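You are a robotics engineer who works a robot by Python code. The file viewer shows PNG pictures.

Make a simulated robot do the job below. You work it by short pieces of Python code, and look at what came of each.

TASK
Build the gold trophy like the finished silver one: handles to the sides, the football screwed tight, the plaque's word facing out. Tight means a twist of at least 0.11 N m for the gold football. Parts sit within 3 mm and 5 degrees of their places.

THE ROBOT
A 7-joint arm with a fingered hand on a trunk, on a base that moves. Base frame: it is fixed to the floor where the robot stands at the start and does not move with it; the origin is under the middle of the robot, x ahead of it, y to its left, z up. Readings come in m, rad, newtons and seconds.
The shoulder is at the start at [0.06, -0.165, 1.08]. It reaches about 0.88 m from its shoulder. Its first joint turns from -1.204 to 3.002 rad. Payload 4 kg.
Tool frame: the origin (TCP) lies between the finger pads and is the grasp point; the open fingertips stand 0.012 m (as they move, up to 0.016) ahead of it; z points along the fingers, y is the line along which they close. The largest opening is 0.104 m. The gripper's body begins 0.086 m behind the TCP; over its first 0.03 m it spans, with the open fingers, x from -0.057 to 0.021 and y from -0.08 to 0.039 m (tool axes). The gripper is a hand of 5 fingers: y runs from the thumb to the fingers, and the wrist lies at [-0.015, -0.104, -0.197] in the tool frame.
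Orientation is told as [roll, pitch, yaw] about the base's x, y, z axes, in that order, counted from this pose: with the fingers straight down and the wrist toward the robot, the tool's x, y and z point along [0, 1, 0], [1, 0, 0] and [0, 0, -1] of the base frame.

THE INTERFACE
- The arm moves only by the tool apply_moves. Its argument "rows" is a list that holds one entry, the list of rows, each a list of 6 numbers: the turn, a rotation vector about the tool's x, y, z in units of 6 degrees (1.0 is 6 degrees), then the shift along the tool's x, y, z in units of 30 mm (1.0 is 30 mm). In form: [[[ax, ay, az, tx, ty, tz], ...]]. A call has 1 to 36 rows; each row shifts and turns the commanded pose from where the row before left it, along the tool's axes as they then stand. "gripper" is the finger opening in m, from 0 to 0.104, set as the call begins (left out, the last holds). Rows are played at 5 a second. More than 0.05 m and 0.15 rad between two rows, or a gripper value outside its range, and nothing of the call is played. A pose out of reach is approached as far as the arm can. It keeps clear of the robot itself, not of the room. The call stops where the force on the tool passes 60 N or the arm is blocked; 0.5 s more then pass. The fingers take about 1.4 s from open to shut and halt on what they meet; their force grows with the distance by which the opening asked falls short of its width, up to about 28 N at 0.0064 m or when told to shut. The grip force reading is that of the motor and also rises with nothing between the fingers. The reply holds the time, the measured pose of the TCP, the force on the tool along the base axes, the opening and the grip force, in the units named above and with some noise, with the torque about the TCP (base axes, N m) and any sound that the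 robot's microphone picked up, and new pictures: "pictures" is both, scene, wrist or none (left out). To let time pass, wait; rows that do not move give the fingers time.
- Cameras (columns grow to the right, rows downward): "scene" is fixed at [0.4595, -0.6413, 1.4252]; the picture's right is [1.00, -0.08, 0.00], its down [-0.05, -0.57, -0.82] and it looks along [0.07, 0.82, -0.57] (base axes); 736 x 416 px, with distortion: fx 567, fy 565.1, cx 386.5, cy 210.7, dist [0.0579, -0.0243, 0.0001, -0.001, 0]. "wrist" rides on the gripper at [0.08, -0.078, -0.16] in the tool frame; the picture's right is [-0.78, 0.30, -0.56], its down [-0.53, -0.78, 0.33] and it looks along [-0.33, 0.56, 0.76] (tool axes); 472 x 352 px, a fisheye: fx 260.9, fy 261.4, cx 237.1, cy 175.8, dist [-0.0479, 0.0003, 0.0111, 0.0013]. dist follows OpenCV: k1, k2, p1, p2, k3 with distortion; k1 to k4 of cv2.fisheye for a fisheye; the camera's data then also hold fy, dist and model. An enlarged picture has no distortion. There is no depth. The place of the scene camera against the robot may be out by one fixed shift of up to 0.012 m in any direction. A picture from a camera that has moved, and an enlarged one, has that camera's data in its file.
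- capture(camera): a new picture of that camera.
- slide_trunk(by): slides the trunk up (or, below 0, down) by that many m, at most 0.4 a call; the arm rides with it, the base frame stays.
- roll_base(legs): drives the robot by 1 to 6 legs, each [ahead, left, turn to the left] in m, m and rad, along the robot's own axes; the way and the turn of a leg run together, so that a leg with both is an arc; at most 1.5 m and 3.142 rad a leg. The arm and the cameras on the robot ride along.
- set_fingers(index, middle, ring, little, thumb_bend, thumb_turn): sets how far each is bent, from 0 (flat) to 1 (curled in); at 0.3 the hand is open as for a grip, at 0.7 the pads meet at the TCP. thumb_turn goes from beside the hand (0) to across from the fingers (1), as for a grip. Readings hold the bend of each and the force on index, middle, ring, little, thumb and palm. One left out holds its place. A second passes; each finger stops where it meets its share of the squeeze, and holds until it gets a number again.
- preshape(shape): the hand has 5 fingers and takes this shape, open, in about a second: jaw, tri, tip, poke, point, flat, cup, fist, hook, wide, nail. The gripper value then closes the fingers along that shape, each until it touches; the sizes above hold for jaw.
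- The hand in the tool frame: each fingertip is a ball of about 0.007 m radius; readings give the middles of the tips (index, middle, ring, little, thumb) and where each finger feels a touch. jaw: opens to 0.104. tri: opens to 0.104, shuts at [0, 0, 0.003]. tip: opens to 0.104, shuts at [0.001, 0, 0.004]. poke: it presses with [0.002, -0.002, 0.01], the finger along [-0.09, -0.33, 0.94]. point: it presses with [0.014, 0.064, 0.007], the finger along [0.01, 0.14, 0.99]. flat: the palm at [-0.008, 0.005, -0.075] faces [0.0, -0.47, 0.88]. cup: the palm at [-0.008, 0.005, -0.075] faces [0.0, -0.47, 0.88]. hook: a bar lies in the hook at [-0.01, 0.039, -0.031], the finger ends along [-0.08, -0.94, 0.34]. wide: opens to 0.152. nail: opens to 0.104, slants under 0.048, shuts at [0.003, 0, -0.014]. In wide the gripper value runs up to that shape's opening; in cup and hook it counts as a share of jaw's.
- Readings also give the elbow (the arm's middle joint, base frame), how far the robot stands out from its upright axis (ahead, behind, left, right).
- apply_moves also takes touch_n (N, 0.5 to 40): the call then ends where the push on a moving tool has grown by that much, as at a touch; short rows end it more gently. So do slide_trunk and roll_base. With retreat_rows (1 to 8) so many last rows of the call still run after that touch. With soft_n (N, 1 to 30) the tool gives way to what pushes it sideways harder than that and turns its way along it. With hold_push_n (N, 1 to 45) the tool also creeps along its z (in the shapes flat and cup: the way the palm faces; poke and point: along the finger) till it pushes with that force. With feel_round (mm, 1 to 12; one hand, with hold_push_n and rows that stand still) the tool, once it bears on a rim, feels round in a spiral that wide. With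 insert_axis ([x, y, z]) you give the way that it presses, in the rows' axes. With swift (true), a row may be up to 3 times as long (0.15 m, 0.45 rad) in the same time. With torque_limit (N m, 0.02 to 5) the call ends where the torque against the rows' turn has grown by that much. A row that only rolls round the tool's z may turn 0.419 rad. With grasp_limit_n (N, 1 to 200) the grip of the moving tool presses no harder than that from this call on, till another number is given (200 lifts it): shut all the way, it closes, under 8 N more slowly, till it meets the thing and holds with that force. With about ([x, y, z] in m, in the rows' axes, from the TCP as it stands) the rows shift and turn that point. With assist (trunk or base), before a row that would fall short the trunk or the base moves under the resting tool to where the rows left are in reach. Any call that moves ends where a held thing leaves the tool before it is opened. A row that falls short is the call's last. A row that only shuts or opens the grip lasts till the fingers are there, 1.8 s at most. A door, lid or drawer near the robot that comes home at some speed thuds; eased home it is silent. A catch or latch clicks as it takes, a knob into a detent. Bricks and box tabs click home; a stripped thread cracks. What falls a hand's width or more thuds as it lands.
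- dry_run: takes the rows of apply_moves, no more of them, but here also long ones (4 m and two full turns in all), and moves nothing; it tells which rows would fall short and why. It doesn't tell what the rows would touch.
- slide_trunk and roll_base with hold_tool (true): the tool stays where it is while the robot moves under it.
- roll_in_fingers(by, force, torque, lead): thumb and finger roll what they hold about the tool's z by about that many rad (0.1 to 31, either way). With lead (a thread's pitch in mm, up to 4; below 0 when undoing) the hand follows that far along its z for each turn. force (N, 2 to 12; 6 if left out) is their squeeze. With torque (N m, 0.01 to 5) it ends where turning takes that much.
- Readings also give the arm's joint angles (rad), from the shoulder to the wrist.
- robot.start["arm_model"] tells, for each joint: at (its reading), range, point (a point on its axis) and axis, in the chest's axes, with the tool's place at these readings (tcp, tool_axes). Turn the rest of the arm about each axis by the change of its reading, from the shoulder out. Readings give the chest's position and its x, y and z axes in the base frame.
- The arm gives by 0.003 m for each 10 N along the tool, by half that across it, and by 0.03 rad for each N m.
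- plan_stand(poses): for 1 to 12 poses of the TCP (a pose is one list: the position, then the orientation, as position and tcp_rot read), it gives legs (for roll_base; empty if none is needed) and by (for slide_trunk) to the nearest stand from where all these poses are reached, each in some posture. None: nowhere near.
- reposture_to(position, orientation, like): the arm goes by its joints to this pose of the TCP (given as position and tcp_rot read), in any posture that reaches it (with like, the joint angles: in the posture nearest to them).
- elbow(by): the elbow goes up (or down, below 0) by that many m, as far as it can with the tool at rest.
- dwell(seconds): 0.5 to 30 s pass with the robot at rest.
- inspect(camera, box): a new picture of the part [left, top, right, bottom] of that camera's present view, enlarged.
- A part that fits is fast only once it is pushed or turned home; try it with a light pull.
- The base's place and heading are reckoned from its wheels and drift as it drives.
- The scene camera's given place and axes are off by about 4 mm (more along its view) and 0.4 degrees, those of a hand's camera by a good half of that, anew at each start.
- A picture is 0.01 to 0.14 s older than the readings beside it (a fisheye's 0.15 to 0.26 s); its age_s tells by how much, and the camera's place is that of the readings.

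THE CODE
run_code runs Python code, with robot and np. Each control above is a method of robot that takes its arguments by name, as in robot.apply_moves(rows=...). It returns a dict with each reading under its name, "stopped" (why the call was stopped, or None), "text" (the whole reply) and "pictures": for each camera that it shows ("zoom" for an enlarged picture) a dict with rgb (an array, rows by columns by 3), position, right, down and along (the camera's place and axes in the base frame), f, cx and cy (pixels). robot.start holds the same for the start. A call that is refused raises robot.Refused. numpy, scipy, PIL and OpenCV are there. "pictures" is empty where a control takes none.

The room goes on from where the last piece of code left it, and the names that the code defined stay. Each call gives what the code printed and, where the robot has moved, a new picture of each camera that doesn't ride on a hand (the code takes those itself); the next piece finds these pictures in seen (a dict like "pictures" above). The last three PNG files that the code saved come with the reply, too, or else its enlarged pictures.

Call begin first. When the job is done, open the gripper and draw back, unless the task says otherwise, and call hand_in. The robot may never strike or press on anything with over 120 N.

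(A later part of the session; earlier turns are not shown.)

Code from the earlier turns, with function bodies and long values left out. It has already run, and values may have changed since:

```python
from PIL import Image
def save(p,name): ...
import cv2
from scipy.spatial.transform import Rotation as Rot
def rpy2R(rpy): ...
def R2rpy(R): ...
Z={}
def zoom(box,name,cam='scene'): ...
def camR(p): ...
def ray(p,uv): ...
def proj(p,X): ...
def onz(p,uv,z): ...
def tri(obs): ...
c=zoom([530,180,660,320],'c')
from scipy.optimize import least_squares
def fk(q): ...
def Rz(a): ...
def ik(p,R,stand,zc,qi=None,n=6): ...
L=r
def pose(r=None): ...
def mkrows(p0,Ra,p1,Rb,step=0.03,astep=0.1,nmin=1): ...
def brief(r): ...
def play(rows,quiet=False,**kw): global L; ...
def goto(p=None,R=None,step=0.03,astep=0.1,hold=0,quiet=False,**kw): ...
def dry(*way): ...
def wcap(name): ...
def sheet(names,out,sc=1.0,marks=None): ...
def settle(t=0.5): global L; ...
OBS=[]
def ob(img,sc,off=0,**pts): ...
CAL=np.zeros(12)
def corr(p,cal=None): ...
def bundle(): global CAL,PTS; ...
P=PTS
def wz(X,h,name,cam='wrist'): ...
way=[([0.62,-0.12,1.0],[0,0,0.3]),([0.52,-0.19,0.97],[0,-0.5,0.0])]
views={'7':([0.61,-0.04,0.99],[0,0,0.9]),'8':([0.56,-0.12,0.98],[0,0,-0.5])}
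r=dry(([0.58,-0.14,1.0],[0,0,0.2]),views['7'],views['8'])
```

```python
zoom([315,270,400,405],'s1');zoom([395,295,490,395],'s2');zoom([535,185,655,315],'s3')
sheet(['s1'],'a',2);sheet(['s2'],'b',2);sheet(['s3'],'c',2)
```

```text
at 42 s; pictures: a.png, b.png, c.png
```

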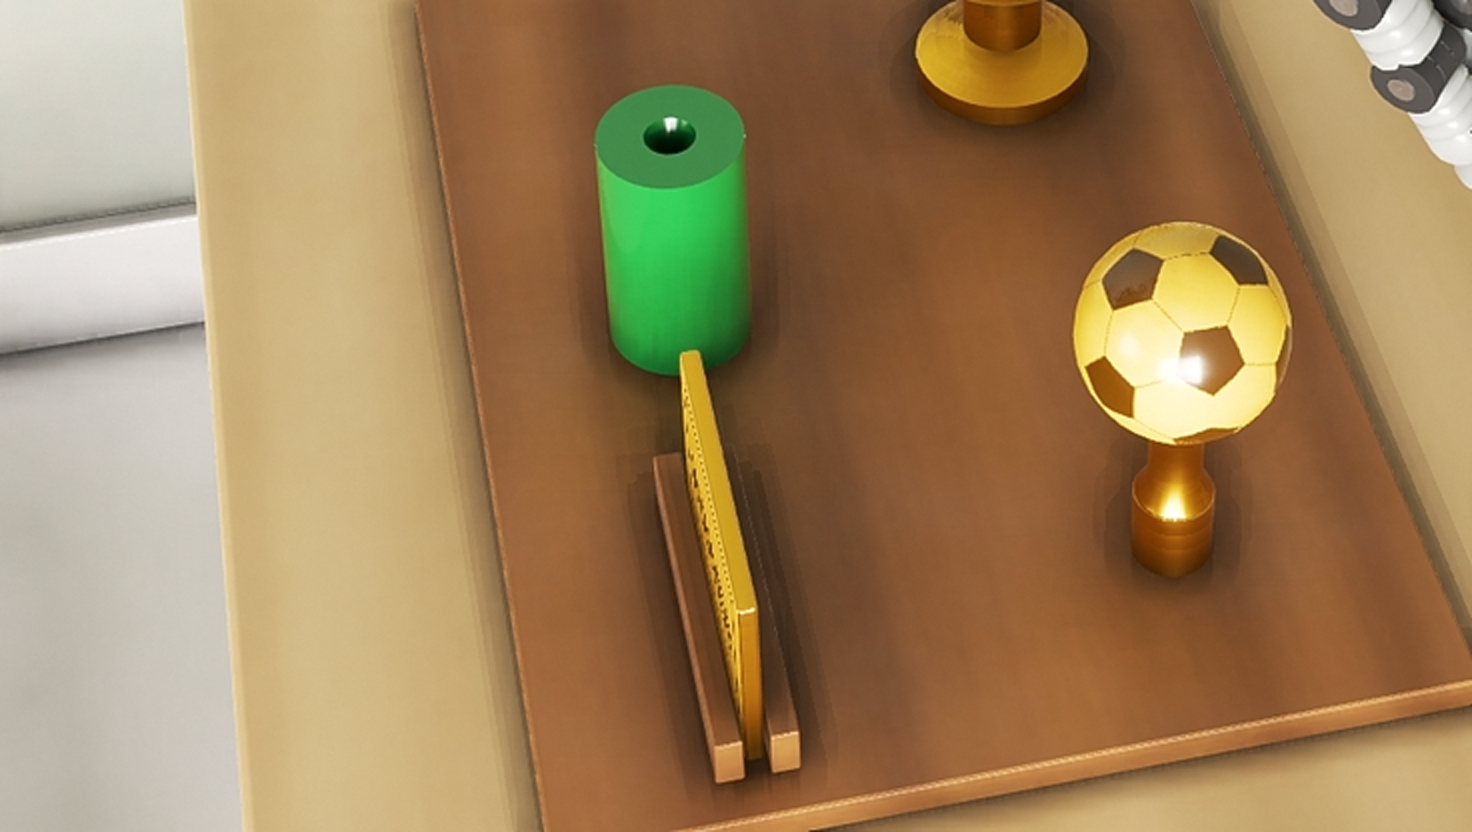

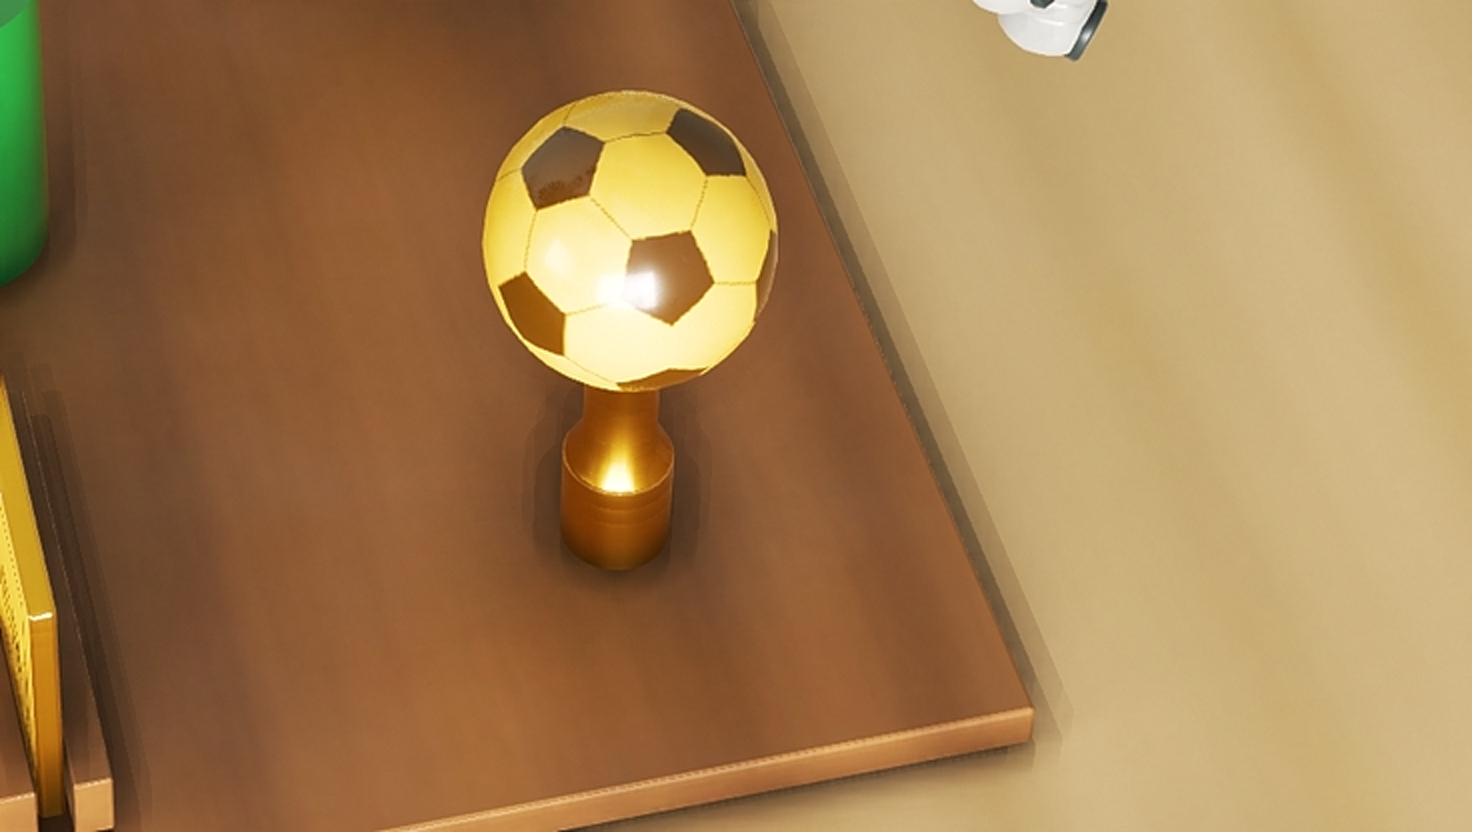

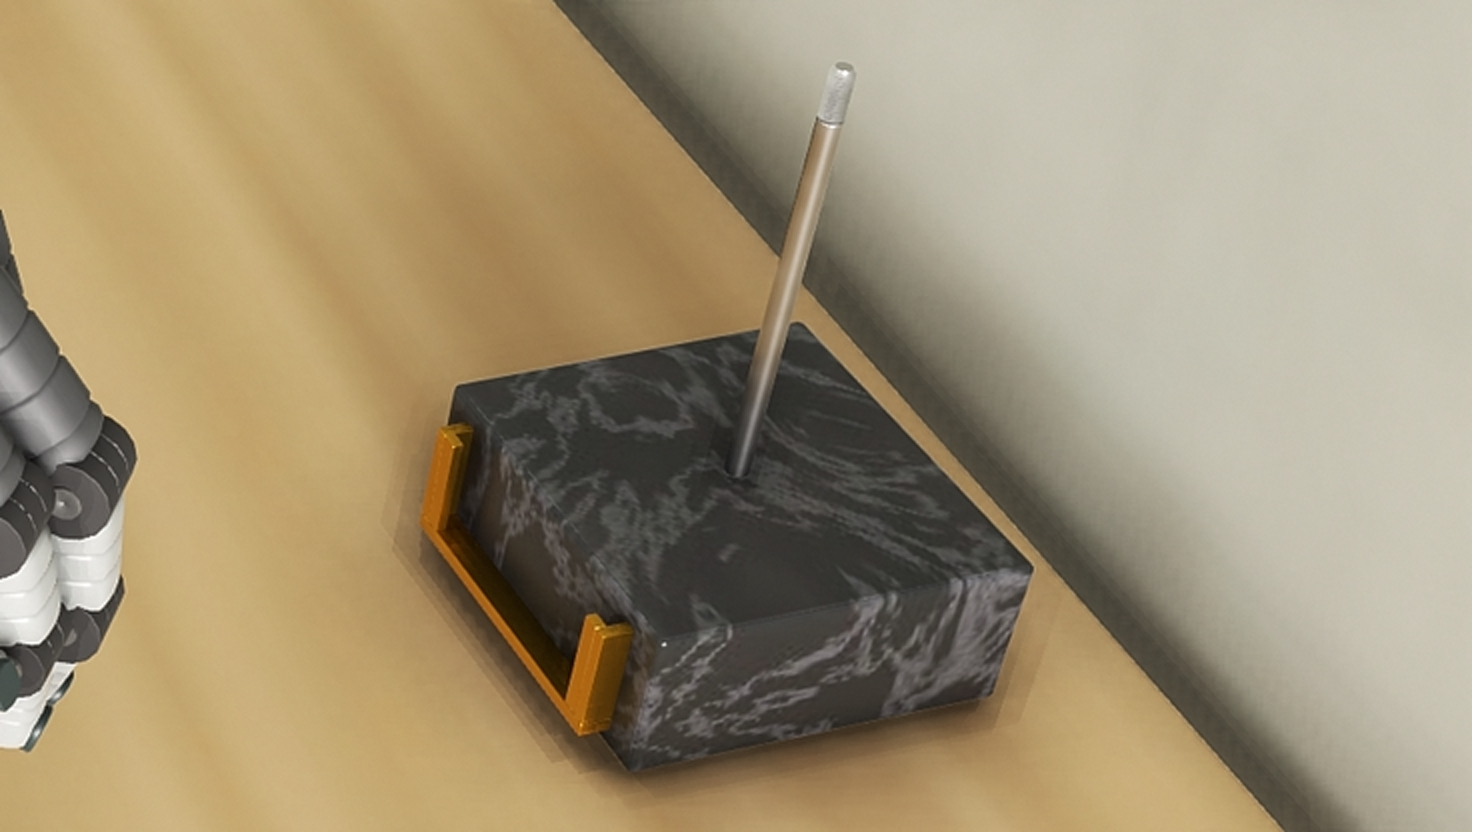

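```python
OBS=[o for o in OBS if o[0]!='sbase']
def ob2(img,sc,ox,oy,**pts):
    for k,uv in pts.items(): OBS.append((img,k,((uv[0]-ox+0.5)/sc-0.5,(uv[1]-oy+0.5)/sc-0.5)))
ob('s3',2,tip=(844,66),A=(801,322),B=(1033,569),C=(663,644),D=(457,386),hRb=(580,736),hLb=(421,525),hL=(440,428),lipR=(585,616))
ob('s1',2,colH=(670,136),pFL=(680,352),pBL=(699,350),pFR=(737,611),pBR=(757,608))
ob('s2',2,t1=(1033,708))
ob('base6',2,tip=(701,349),A=(423,556),B=(721,737),C=(655,852),D=(286,648),hLb=(270,786),hRb=(569,937))
ob('cup1',1,cupH=(252,221));ob('cup7',1,cupH=(275,232));ob('cup8',1,cupH=(259,185))
ob('col1',1,472,colH=(700,203));ob('col7',1,472,colH=(749,187));ob('col8',1,472,colH=(699,322));ob('col6',1.5,708,colH=(846,234))
ob('pl1',1,472,pFL=(581,217),pFR=(819,246),pBL=(585,202),pBR=(821,233),t2=(770,374))
ob('pl6',1.5,708,pFL=(856,287),pFR=(1256,331),pBL=(873,263),pBR=(1258,313),t2=(1166,655))
ob2('pl7',1,472,472,pFL=(708,640),pFR=(753,838),pBL=(722,633),pBR=(765,831),t2=(635,910))
ob2('pl8',1,472,472,pFL=(584,823),pFR=(839,693),pBL=(582,806),pBR=(837,681),t2=(832,799))
ob('ball1',1,t1=(365,76),bV=(188,249));ob('ball6',1.5,t1=(535,318),bV=(377,210));ob2('ball7',1,0,472,t1=(434,683),bV=(235,672));ob2('ball8',1,0,472,bV=(255,748))
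bundle();P=PTS
for a,b in ['AB','BC','CD','DA',('hL','hR'),('hLb','hRb'),('lipL','lipR'),('inL','inR'),('pFL','pFR'),('pBL','pBR'),('pFL','pBL'),('pFR','pBR'),('t1','t2')]:
    d=P[a]-P[b];print(a,b,np.linalg.norm(d).round(4),np.degrees(np.arctan2(d[1],d[0])).round(2))
print((P['A']+P['B']+P['C']+P['D'])/4)
```

```text
base1 tip [0.84 1.11]
base1 A [1.3  1.07]
base1 B [0.58 0.71]
base1 C [0.2  1.18]
base1 D [1.09 0.21]
base1 hLb [0.74 0.65]
base1 hRb [0.62 0.84]
base2 hRb [-0.48 -0.57]
base3 C [-0.35  0.88]
hold3 hL [0.18 0.68]
hold3 hLb [0.8  0.32]
hold3 lipR [0.43 0.47]
hold3 inL [-0.01  0.61]
base4 B [-0.61  0.2 ]
base4 C [-0.73 -0.56]
base4 D [-0.62 -0.61]
hold4 hLb [-0.98 -0.12]
tip4 tip [-0.92  0.04]
base6 tip [-0.04 -1.47]
base6 A [-0.31 -1.42]
base6 B [-0.06 -1.34]
base6 C [ 0.12 -1.39]
base6 D [ 0.06 -1.29]
base6 hLb [ 0.06 -0.94]
base6 hRb [-0.28 -1.52]
cup7 cupH [ 0.08 -1.12]
cup8 cupH [ 1.45 -0.09]
col8 colH [ 1.79 -0.61]
col6 colH [-0.71 -0.09]
pl1 pFL [-0.61  0.43]
pl1 pFR [-1.13  0.44]
pl1 pBR [-0.45  0.63]
pl1 t2 [-0.97  0.48]
pl6 pFR [-0.89 -0.06]
pl6 pBL [-0.93 -0.02]
pl8 pFL [ 2.02 -0.32]
pl8 pFR [ 1.87 -0.04]
pl8 pBL [ 1.79 -0.63]
pl8 pBR [ 1.98 -0.3 ]
pl8 t2 [ 1.79 -0.6 ]
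ball1 t1 [-0.07  1.45]
ball1 bV [-0.48  0.6 ]
ball8 bV [ 1.42 -0.45]
rms mm 0.5880530372600142 cal [ 0.0011 -0.0035 -0.0009  0.0105  0.0026 -0.002   0.0047 -0.0061  0.0144  0.0025  0.0134 -0.0018]
A [0.8713 0.0899 0.8439] raw [0.8768 0.0914 0.8393]
B [ 0.8901 -0.0065  0.8434] raw [ 0.8973 -0.007   0.8383]
C [ 0.7938 -0.025   0.8435] raw [ 0.7985 -0.0262  0.8393]
D [0.7751 0.0718 0.8439] raw [0.778  0.0718 0.8405]
bV [ 0.5435 -0.1066  0.8941] raw [ 0.5441 -0.1072  0.892 ]
colH [ 0.4466 -0.0376  0.8687] raw [ 0.4478 -0.0388  0.863 ]
cupH [0.5298 0.0453 0.8573] raw [0.5296 0.0438 0.8573]
hL [0.768  0.0606 0.8401] raw [0.7717 0.0591 0.8359]
hLb [0.7681 0.0608 0.8076] raw [0.7712 0.0605 0.8043]
hR [ 0.7828 -0.0175  0.8406] raw [ 0.7832 -0.0181  0.8396]
hRb [ 0.7833 -0.0174  0.8078] raw [ 0.7894 -0.0174  0.8011]
inL [0.7761 0.059  0.8404] raw [0.776  0.0584 0.8392]
inR [ 0.7896 -0.013   0.8412] raw [ 0.7899 -0.0137  0.84  ]
lipL [0.7694 0.053  0.8409] raw [0.7694 0.0523 0.8396]
lipR [ 0.7813 -0.0099  0.8403] raw [ 0.7858 -0.0121  0.8347]
pBL [ 0.4513 -0.0913  0.8557] raw [ 0.4528 -0.0932  0.8491]
pBR [ 0.4613 -0.1622  0.8559] raw [ 0.4632 -0.1651  0.8484]
pFL [ 0.4475 -0.0919  0.8559] raw [ 0.4489 -0.0937  0.8492]
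pFR [ 0.458  -0.1625  0.8556] raw [ 0.4598 -0.1657  0.8484]
t1 [ 0.6143 -0.1536  0.8075] raw [ 0.6211 -0.1562  0.7976]
t2 [ 0.4177 -0.1826  0.8072] raw [ 0.4194 -0.1842  0.8037]
tip [0.8329 0.0327 0.9634] raw [0.8371 0.0331 0.9603]
A B 0.0982 101.01
B C 0.098 10.9
C D 0.0986 -79.05
D A 0.0979 -169.32
hL hR 0.0795 100.74
hLb hRb 0.0796 101.03
lipL lipR 0.064 100.7
inL inR 0.0733 100.62
pFL pFR 0.0714 98.45
pBL pBR 0.0716 98.02
pFL pBL 0.0039 -170.96
pFR pBR 0.0034 -174.21
t1 t2 0.1987 8.39
[0.8326 0.0326 0.8437]
at 42 s; pictures: none, as the robot has not moved
```

```python
def px(sc,ox,oy,pts): return np.array([((u-ox+0.5)/sc-0.5,(v-oy+0.5)/sc-0.5) for u,v in pts])
def fitcircle(obs,x0,fixz=None):
    def f(x):
        z=x[2] if fixz is None else fixz
        return np.concatenate([np.linalg.norm(np.atleast_2d(onz(corr(Z[n]),uv,z))[:,:2]-x[:2],axis=1)-x[3] for n,uv in obs])*1000
    s=least_squares(f,x0,x_scale=0.001);return s.x,s.fun.round(1)
def fitsphere(obs,x0,fixr=None):
    def f(x):
        out=[]
        for n,uv in obs:
            o,d=ray(corr(Z[n]),uv);out.append(np.linalg.norm(np.cross(d,x[:3]-o),axis=1)-(x[3] if fixr is None else fixr))
        return np.concatenate(out)*1000
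    s=least_squares(f,x0,x_scale=0.001);return s.x,s.fun.round(1)
print('rim',fitcircle([('cup7',px(1,0,0,[(275,93),(138,196),(407,205),(280,309)])),('cup8',px(1,0,0,[(260,76),(28,245),(373,160),(135,328)])),('cup1',px(1,0,0,[(245,94),(78,213),(378,185),(215,316)])),('cup6',px(1.5,0,0,[(10,17),(387,245),(30,378),(200,78)]))],[0.53,0.045,0.89,0.035]))
print('col',fitcircle([('col7',px(1,472,0,[(770,127),(666,205),(824,170),(722,248)])),('col8',px(1,472,0,[(742,219),(594,372),(791,275),(655,435)])),('col1',px(1,472,0,[(727,127),(613,235),(780,175),(668,283)])),('s1',px(2,0,0,[(672,85),(595,138),(745,134),(668,188)]))],[0.447,-0.038,0.869,0.015]))
print('ball',fitsphere([('ball1',px(1,0,0,[(215,98),(82,225),(327,205),(190,345)])),('ball7',px(1,0,472,[(280,556),(158,700),(368,635),(245,787)])),('ball8',px(1,0,472,[(255,566),(109,700),(372,700),(245,832)])),('ball6',px(1.5,0,0,[(400,131),(247,258),(522,245),(370,379)])),('s2',px(2,0,0,[(632,90),(483,240),(778,240),(632,391)]))],[0.55,-0.11,0.875,0.02]))
for n,a,b in [('cup1',(12,313),(413,125)),('cup7',(72,137),(451,262)),('cup8',(48,406),(359,45))]:
    A_=onz(corr(Z[n]),a,0.885);B_=onz(corr(Z[n]),b,0.885);d=B_-A_;print(n,A_,B_,np.linalg.norm(d),np.degrees(np.arctan2(d[1],d[0])))
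s1=corr(Z['s1']);s2=corr(Z['s2'])
print('foot',onz(s1,px(2,0,0,[(916,55),(1088,52)]),0.8135))
print('socket',onz(s2,px(2,0,0,[(561,525),(671,525),(617,570)]),0.8075))
print('plaque bottom',onz(s1,px(2,0,0,[(754,758)]),0.8075))
print('rod',onz(corr(Z['tip3']),px(.75,354,0,[(427,165),(472,165)]),0.961))
```

```text
rim (array([0.5304, 0.0459, 0.893 , 0.04  ]), array([-0.7, -0.3, -0.3, -0.1, -0.5,  0.9, -1.1,  0.3,  0. , -0.2,  0.8,  0.1,  0. ,  0.8,  0.2,  0.1]))
col (array([ 0.4465, -0.0367,  0.868 ,  0.017 ]), array([-0.4, -0.1, -0.2,  0.2, -0.3,  0.8, -0.8,  0.4,  0.2, -0.7,  0.9,  0.1, -0.2,  0. ,  0.1, -0.1]))
ball (array([ 0.5537, -0.1123,  0.8744,  0.023 ]), array([ 0.3, -0.7,  0.9, -0.3, -0.2,  0.3, -0.1,  0.2, -0.6,  1.3, -1.4,  0.6, -0.3, -0.9,  0.7,  0.2,  0.2,  0.1, -0.1, -0.1]))
cup1 [0.4762 0.0736 0.885 ] [0.5848 0.0178 0.885 ] 0.12210075370609205 -27.197857960134748
cup7 [0.4756 0.0719 0.885 ] [0.5846 0.0175 0.885 ] 0.12184434034032425 -26.52971033895403
cup8 [0.4761 0.075  0.885 ] [0.5836 0.0185 0.885 ] 0.12150237072366574 -27.74868407884343
foot [[0.5081 0.0461 0.8135]
 [0.5522 0.0436 0.8135]]
socket [[ 0.5447 -0.1112  0.8075]
 [ 0.5627 -0.1126  0.8075]
 [ 0.5526 -0.1211  0.8075]]
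plaque bottom [ 0.4593 -0.1615  0.8075]
rod [[0.8305 0.0345 0.961 ]
 [0.8356 0.0308 0.961 ]]
at 42 s; pictures: none, as the robot has not moved
```

```python
goto([0.68,-0.08,0.97],[0,0,0.19])
def shape(s):
    global L
    L=robot.preshape(shape=s);return L
def grip(g,n=1,**kw):
    global L
    L=robot.apply_moves(rows=[[[0.]*6]*n],gripper=g,**kw);return L
def tips(r=None):
    r=L if r is None else r;p,R=pose(r);return p+np.array(r['fingertips'])@R.T
for s in ['tri','tip']:
    shape(s);print(s,L['fingertips'],L['opening'])
    for g in (0.034,0.004):
        grip(g,3);print(s,g,L['fingertips'],L['opening'],L['bend'],L['finger forces'])
    wz(pose()[0]+[0,0,0.05],60,'hs_'+s,'scene');wz(pose()[0],70,'hw_'+s)
    p,R=pose()
    mk=[p+R@np.array([0,y,z]) for y in (0,0.05) for z in (0.011,0,-0.03,-0.06,-0.107)]+list(tips())
    for n in ['hs_'+s,'hw_'+s]: Z[n+'c']=corr(Z[n])
    sheet(['hs_'+s+'c','hw_'+s+'c'],s,1.25,mk)
```

```text
pos [ 0.6807 -0.0807  0.9708] rot [-0.005 -0.002  0.189] F [0.0, -0.6, -0.1] T [-0.03, 0.01, -0.01] open 0.1036 grip 0.1 ff [0.0, 0.0, 0.1, 0.1, 0.0, 0.0] stop None {}
tri [[0.0077, 0.0581, 0.0027], [-0.0091, 0.0586, 0.004], [-0.0253, -0.0083, -0.0522], [-0.0356, -0.009, -0.0548], [0.0008, -0.0593, 0.002]] 0.1019
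tri 0.034 [[0.0095, 0.0238, 0.0044], [-0.0089, 0.0241, 0.0039], [-0.0249, -0.0073, -0.055], [-0.0367, -0.0081, -0.0617], [0.0001, -0.0253, 0.0033]] 0.0329 [0.57, 0.57, 0.95, 0.96, 0.58, 1.0] [0.0, 0.0, 0.0, 0.0, 0.0, 0.0]
tri 0.004 [[0.0076, 0.0077, 0.0039], [-0.0084, 0.0092, 0.0028], [-0.0249, -0.0073, -0.055], [-0.0361, -0.0093, -0.0617], [0.0001, -0.0097, 0.0035]] 0.005 [0.7, 0.69, 0.95, 0.96, 0.68, 1.0] [0.1, 0.0, 0.1, 0.0, 0.0, 0.0]
tip [[0.0007, 0.0552, 0.0036], [-0.0092, -0.0037, -0.0455], [-0.0249, -0.0073, -0.055], [-0.0358, -0.0086, -0.0613], [-0.0002, -0.0594, 0.0024]] 0.0949
tip 0.034 [[-0.0001, 0.0246, 0.0039], [-0.0095, -0.0038, -0.0468], [-0.0249, -0.0073, -0.055], [-0.0366, -0.0082, -0.0624], [-0.0005, -0.0255, 0.0024]] 0.0355 [0.57, 0.93, 0.95, 0.96, 0.56, 1.0] [0.0, 0.0, 0.0, 0.0, 0.0, 0.0]
tip 0.004 [[0.0023, 0.0058, 0.0046], [-0.0093, -0.0038, -0.0484], [-0.0252, -0.0085, -0.0578], [-0.0361, -0.008, -0.0647], [0.0004, -0.0077, 0.0017]] 0.0039 [0.7, 0.94, 0.97, 0.98, 0.68, 1.0] [0.0, 0.1, 0.0, 0.0, 0.0, 0.0]
at 56 s; pictures: scene, tri.png, tip.png
```

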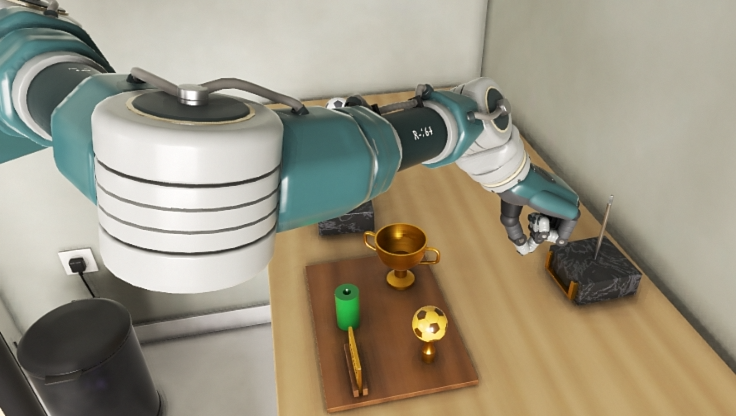

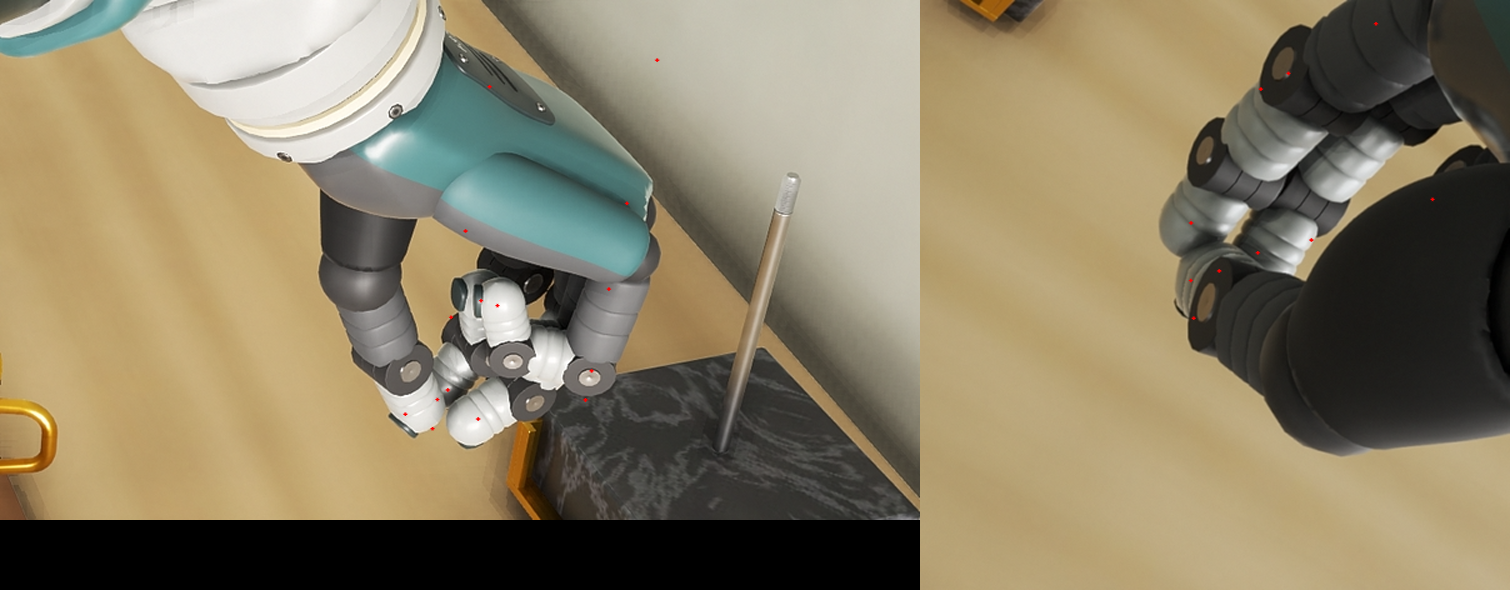

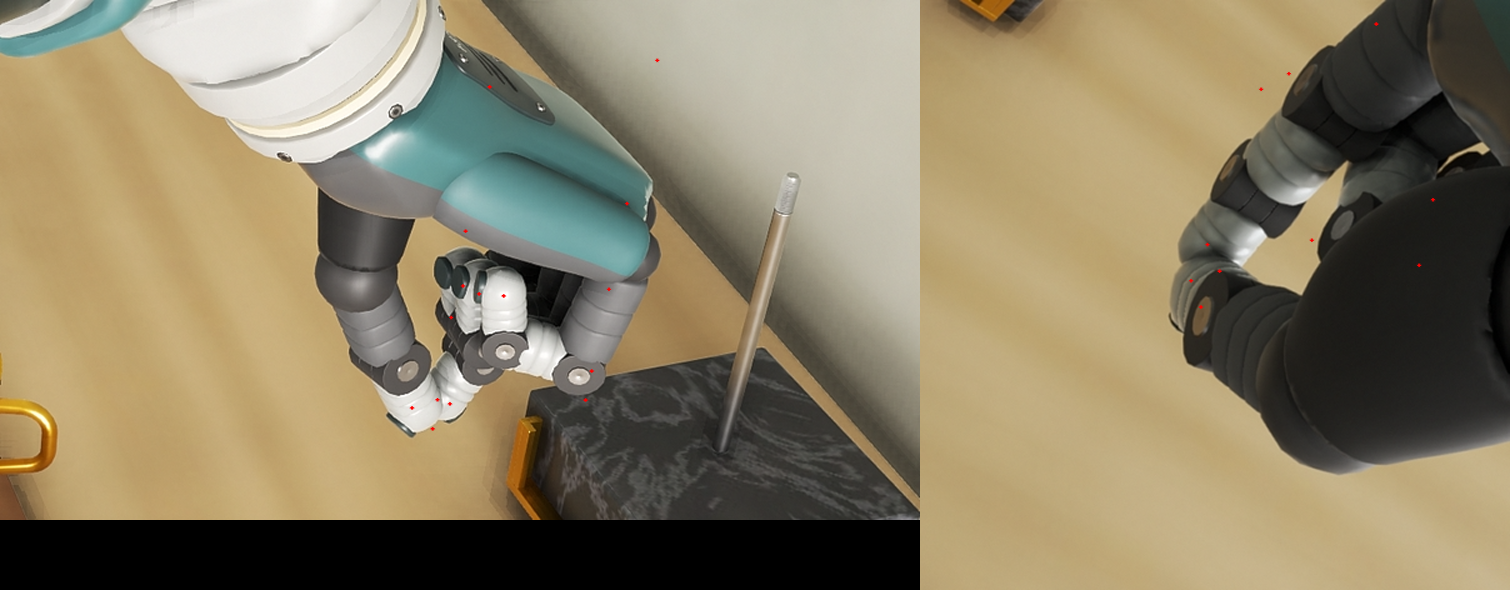

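```python
shape('tri');grip(0.032,2)
L=robot.slide_trunk(by=0.07,hold_tool=True);print(L['stopped'],L['chest position'])
PLQ=(P['pFL']+P['pFR']+P['pBL']+P['pBR'])/4;print(PLQ)
yawP=np.radians(8.2)
way=[([0.55,-0.16,0.99],[0,0,yawP]),([PLQ[0],PLQ[1],0.93],[0,0,yawP]),([PLQ[0],PLQ[1],0.885],[0,0,yawP])]
r=dry(*way,([PLQ[0],PLQ[1],0.85],[0,0,yawP]))
if 'would fall short' not in r['text']:
    for w in way: goto(*w,quiet=True,step=0.025)
    settle();brief(L);print(L['joint angles'],L['elbow'],L['chest position'])
    def look(X,hs=45,hw=55,marks=None,name='lk',sc=1.25,Xw=None):
        wz(X,hs,name+'s','scene');wz(X if Xw is None else Xw,hw,name+'w')
        for n in [name+'s',name+'w']: Z[n+'c']=corr(Z[n])
        sheet([name+'sc'],name+'_s',2,marks);sheet([name+'wc'],name+'_w',2,marks)
    look(PLQ+[0,0,0.005],marks=list(tips()[[0,1,4]])+[P[k] for k in ['pFL','pFR','pBL','pBR']])
```

```text
None [0.0058, -0.0024, 1.2984]
[ 0.4545 -0.127   0.8558]
every row is in reach
fingertips at the last pose, as now bent (base frame): [[0.476, -0.116, 0.848], [0.479, -0.133, 0.848], [0.451, -0.153, 0.907], [0.452, -0.165, 0.914], [0.431, -0.13, 0.849]]
pos [ 0.4554 -0.1267  0.8848] rot [ 0.    -0.001  0.142] F [0.8, 0.5, -0.2] T [-0.03, 0.03, -0.04] open 0.0325 grip 0.1 ff [0.0, 0.1, 0.1, 0.1, 0.0, 0.0] stop None {}
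[1.257, 1.845, -2.318, 2.309, -0.108, -0.89, 1.99] [0.3277, -0.3734, 1.3166] [0.005, -0.0044, 1.3044]
at 66 s; pictures: scene, lk_s.png, lk_w.png
```

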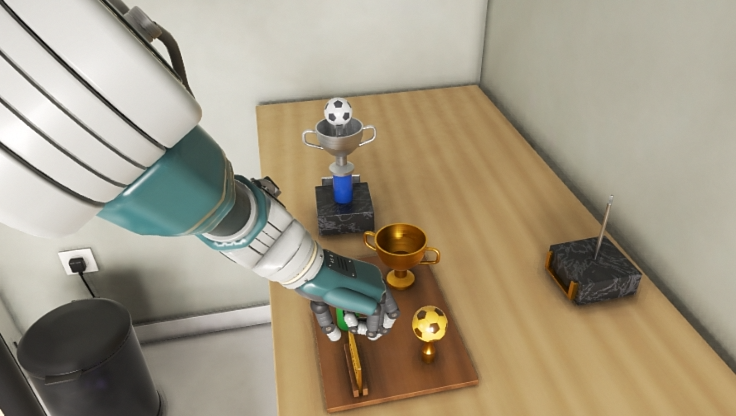

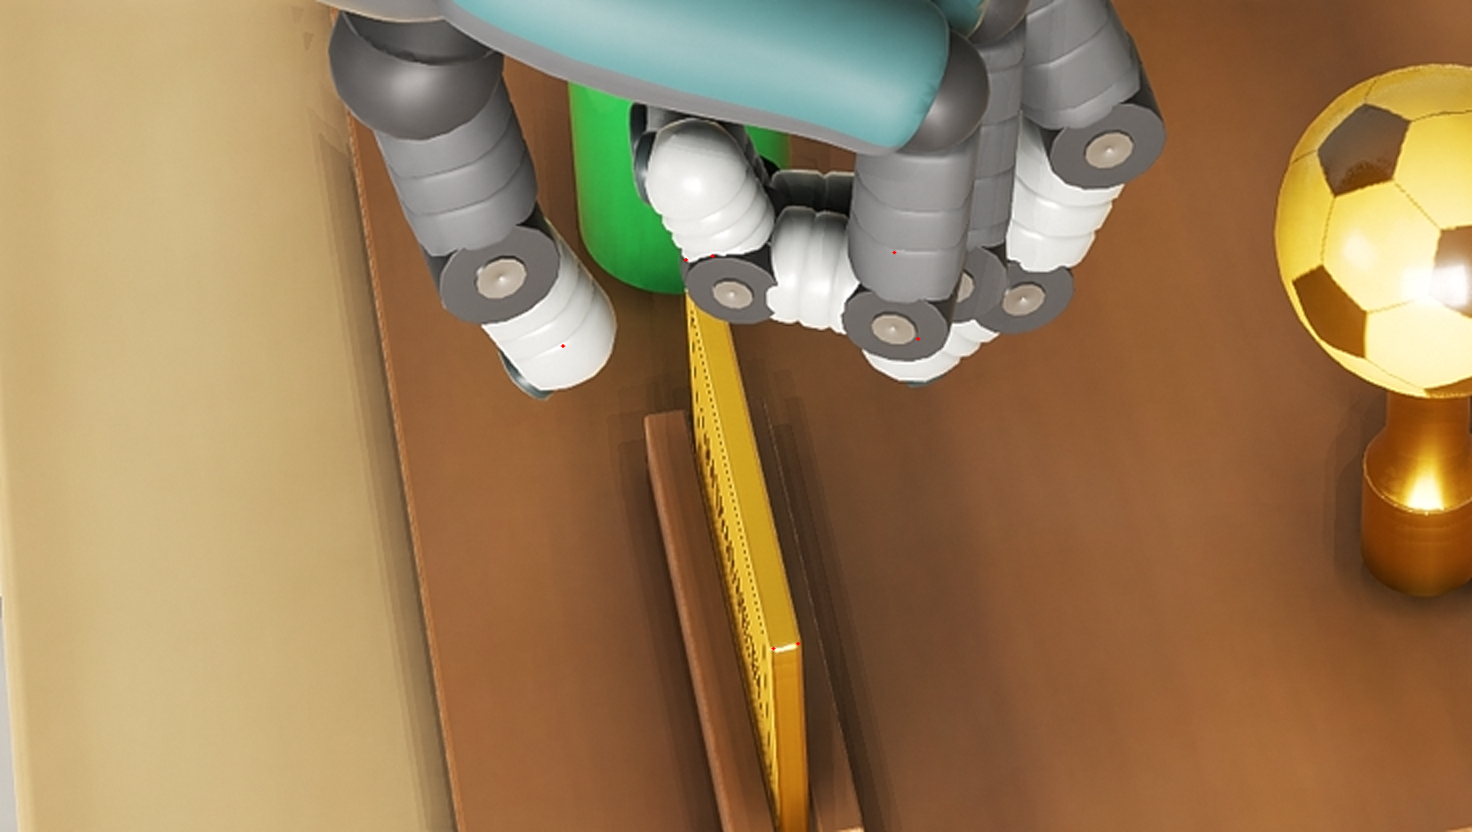

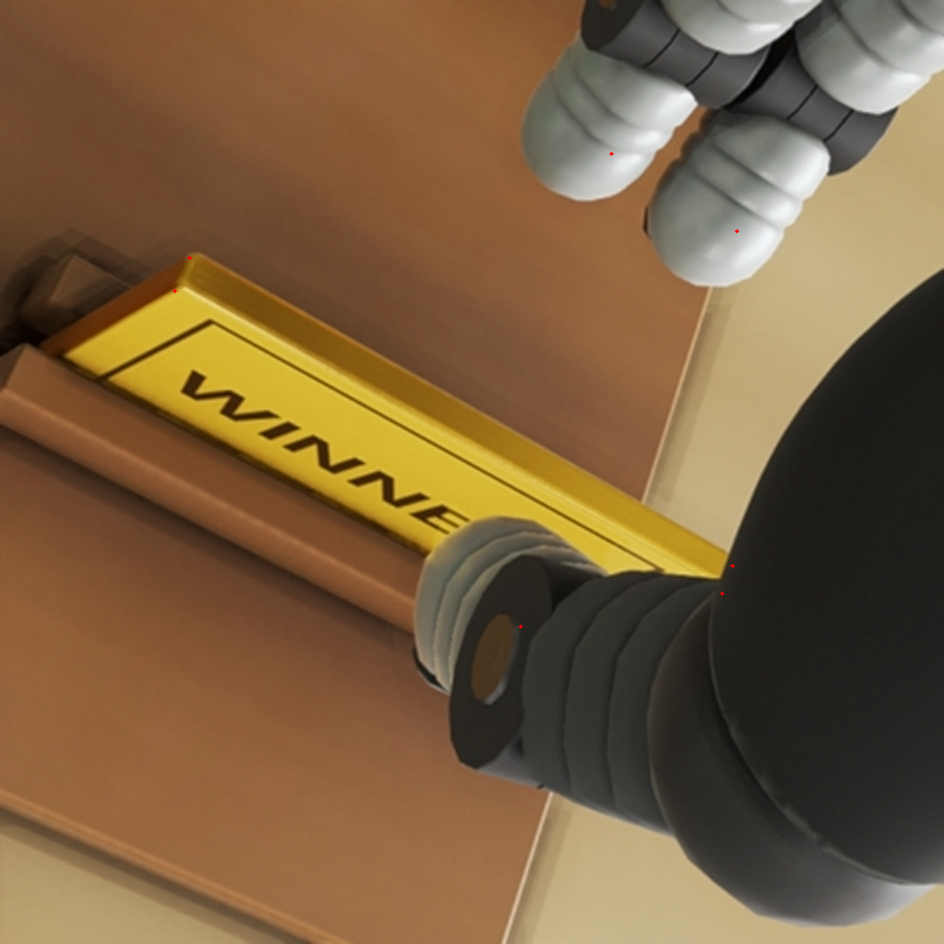

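```python
z=Z['lkw'];print(z['f'],z['cx'],z['cy'])
T=tips();print(L['fingertips'])
print('raw',proj(z,T[[0,1,4]])*2,'cor',proj(corr(z),T[[0,1,4]])*2)
print('raw plq',proj(z,[P['pFL'],P['pBL']])*2)
p,R=pose();print('cam in tool',R.T@(z['position']-p),camR(z)@R)
wz(T[0]/2+T[1]/2,25,'ft');Z['ftc']=corr(Z['ft'])
a=cv2.resize(np.asarray(Z['ft']['rgb']).astype(np.uint8),None,fx=2,fy=2,interpolation=cv2.INTER_CUBIC)
for cam,col in [(Z['ft'],(0,0,255)),(Z['ftc'],(255,0,0))]:
    for X in T[:2]:
        u=proj(cam,X)*2;d=(X-cam['position'])@cam['along'];cv2.circle(a,tuple(int(v) for v in u),int(0.007*cam['f']*2/d),col,1)
Image.fromarray(a).save('a.png')
```

```text
1005.0 324.4 -4.9
[[0.0072, 0.0229, 0.004], [-0.0093, 0.023, 0.0037], [-0.0254, -0.0073, -0.0547], [-0.0366, -0.0078, -0.0624], [-0.0003, -0.0243, 0.0033]]
raw [[615.6155 140.4179]
 [741.2666 219.432 ]
 [524.4017 612.9078]] cor [[610.581  152.7646]
 [736.0026 230.2237]
 [519.7306 625.562 ]]
raw plq [[175.8716 277.0959]
 [190.9967 244.1384]]
cam in tool [ 0.0811 -0.0773 -0.1585] [[-0.7763  0.2962 -0.5565]
 [-0.534  -0.7779  0.331 ]
 [-0.3348  0.5541  0.7622]]
at 66 s; pictures: a.png
```

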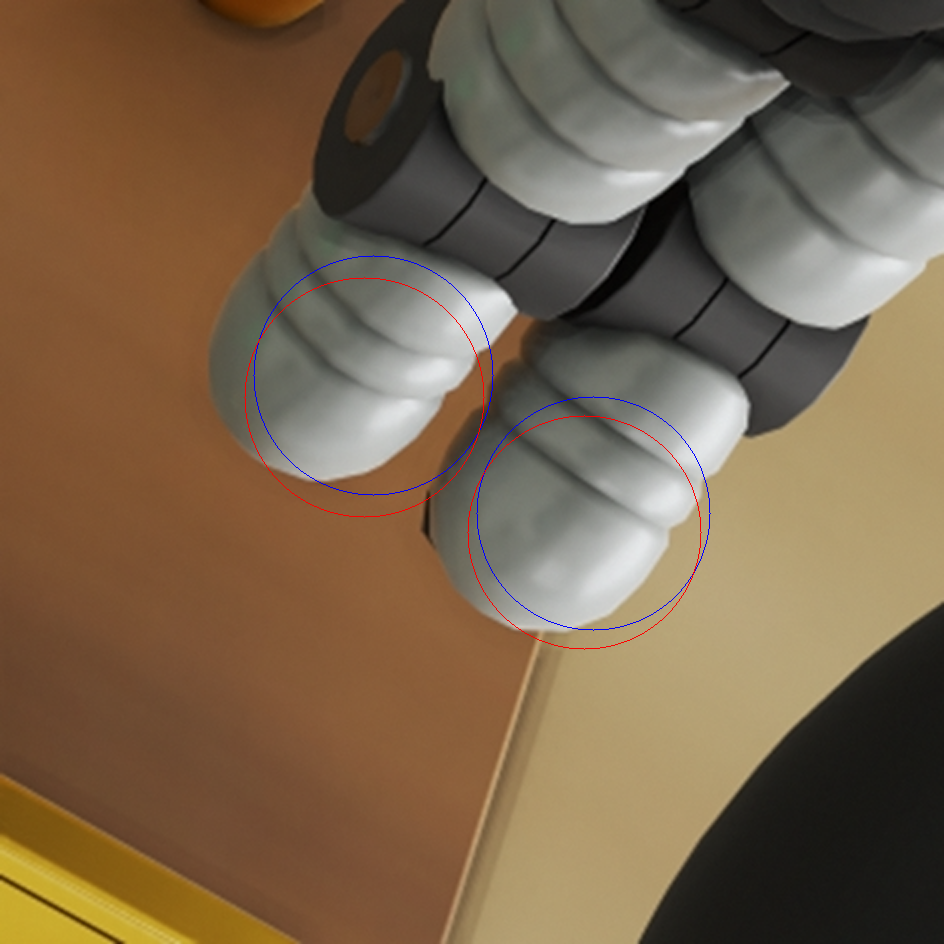

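```python
for n in ['base1','base2','base3','base4','base5','base6','pl7','pl8']:
    p,R=Z[n]['tcp'];print(n,R.T@(Z[n]['position']-p))
TOFF=np.array([0.0025,0.0005,0])
Rp=rpy2R([0,0,yawP])
tgt=np.array([PLQ[0],PLQ[1],0.852])-Rp@TOFF
goto(tgt,Rp,step=0.008,touch_n=4);settle();brief(L);print(tgt)
look(PLQ+[0,0,-0.005],marks=list(tips()[[0,1,4]])+[P[k] for k in ['pFL','pFR','pBL','pBR']])
```

```text
base1 [ 0.0797 -0.0782 -0.1599]
base2 [ 0.0799 -0.079  -0.1602]
base3 [ 0.079  -0.0777 -0.1584]
base4 [ 0.0781 -0.0769 -0.1587]
base5 [ 0.0797 -0.0793 -0.1576]
base6 [ 0.0798 -0.0794 -0.158 ]
pl7 [ 0.0804 -0.0778 -0.1574]
pl8 [ 0.0804 -0.0785 -0.158 ]
pos [ 0.4534 -0.1299  0.8522] rot [ 0.    -0.001  0.142] F [-0.1, 0.4, 0.0] T [-0.01, 0.01, 0.02] open 0.0325 grip 0.0 ff [0.1, 0.0, 0.0, 0.1, 0.0, 0.0] stop None {}
pos [ 0.4539 -0.128   0.8521] rot [ 0.    -0.001  0.142] F [1.1, 0.2, -0.1] T [-0.02, 0.01, -0.03] open 0.0325 grip 0.0 ff [0.0, 0.0, 0.0, 0.1, 0.1, 0.0] stop None {}
[ 0.4544 -0.1295  0.852 ]
at 68 s; pictures: scene, lk_s.png, lk_w.png
```

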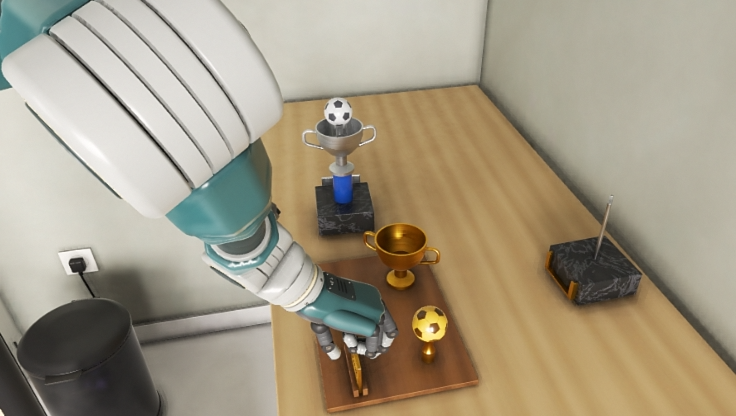

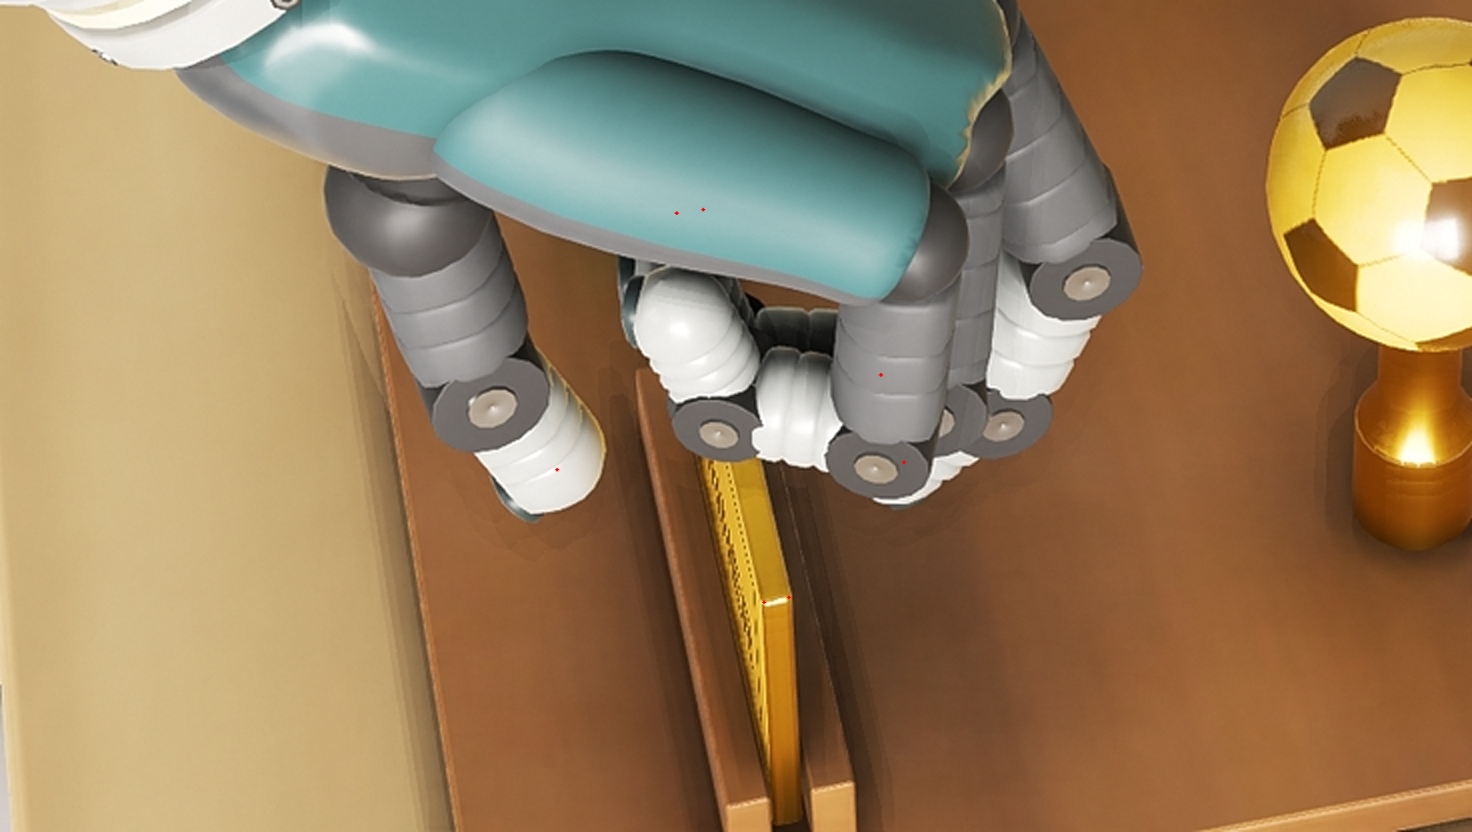

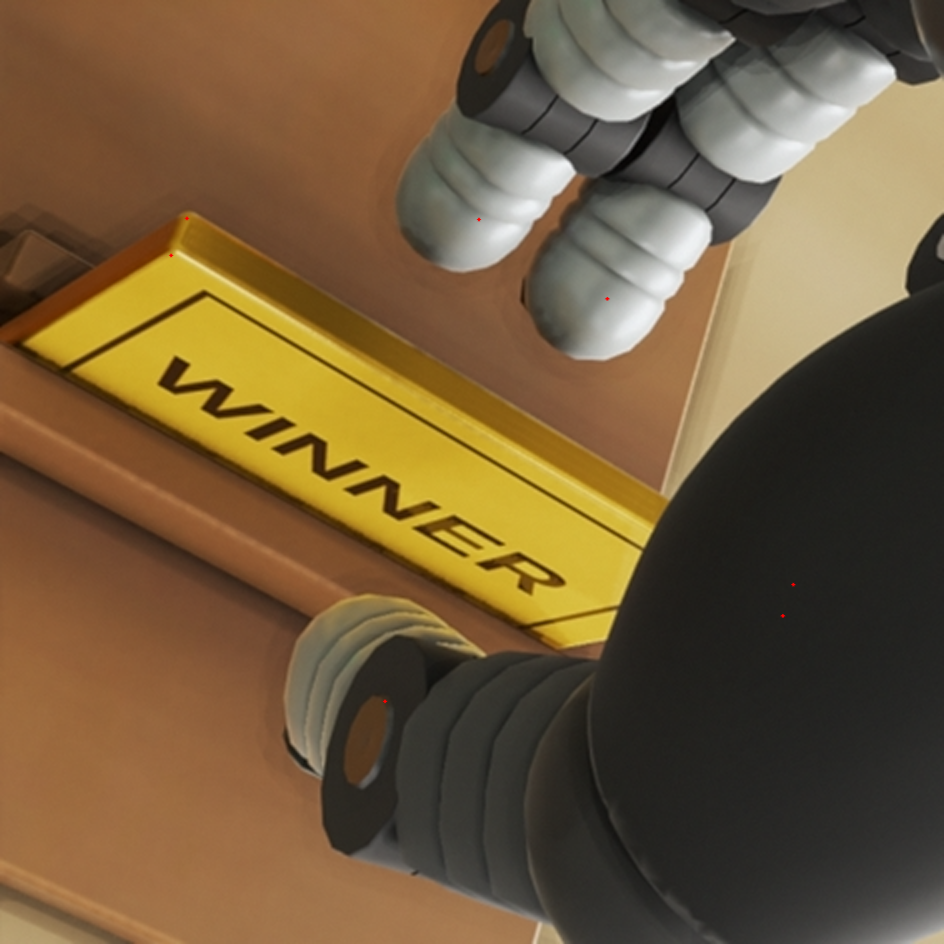

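```python
grip(0.0,4,grasp_limit_n=14);brief(L);print(L['text'])
look(PLQ+[0,0,-0.005],marks=[P[k] for k in ['pFL','pFR','pBL','pBR']])
```

```text
pos [ 0.4542 -0.1277  0.8522] rot [ 0.    -0.002  0.144] F [1.0, 0.0, -0.1] T [0.01, 0.0, 0.01] open 0.0029 grip 13.8 ff [4.7, 7.6, 0.0, 0.0, 11.3, 0.0] stop None {}
clock: 70.7
position: [0.4542, -0.1277, 0.8522]
tcp_rot: [0.0, -0.002, 0.144]
wrist_force: [1.0, 0.0, -0.1]
mean force: [0.49, 0.06, 0.15]
wrist_torque: [0.01, 0.0, 0.01]
opening: 0.0029
gripper_force: 13.8
shape: tri
bend: [0.71, 0.71, 1.0, 1.0, 0.68, 1.0]
finger forces: [4.7, 7.6, 0.0, 0.0, 11.3, 0.0]
fingertips: [[0.0075, 0.005, 0.0035], [-0.0103, 0.0051, 0.0034], [-0.0256, -0.0072, -0.0632], [-0.0361, -0.0073, -0.0683], [-0.0005, -0.009, 0.0019]]
touch: [[0.0074, -0.0003, 0.0039], [-0.0094, 0.0004, 0.0034], -, -, [0.0001, -0.0048, 0.0018]]
joint angles: [1.232, 1.705, -2.417, 2.213, -0.236, -0.916, 2.192]
elbow: [0.3636, -0.3454, 1.3078]
joints allow a turn about the tool's z of: [1.222, -5.585]
trunk travel left (down, up): [-0.806, 0.104]
robot x, y, heading: [-0.0, 0.0031, 0.759]
stands out: [0.283, 0.24, 0.24, 0.579]
chest position: [0.0045, -0.0035, 1.3113]
chest axes: [[0.7238, 0.69, -0.0005], [-0.69, 0.7238, 0.0039], [0.0031, -0.0025, 1.0]]
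at 71 s; pictures: scene, lk_s.png, lk_w.png
```

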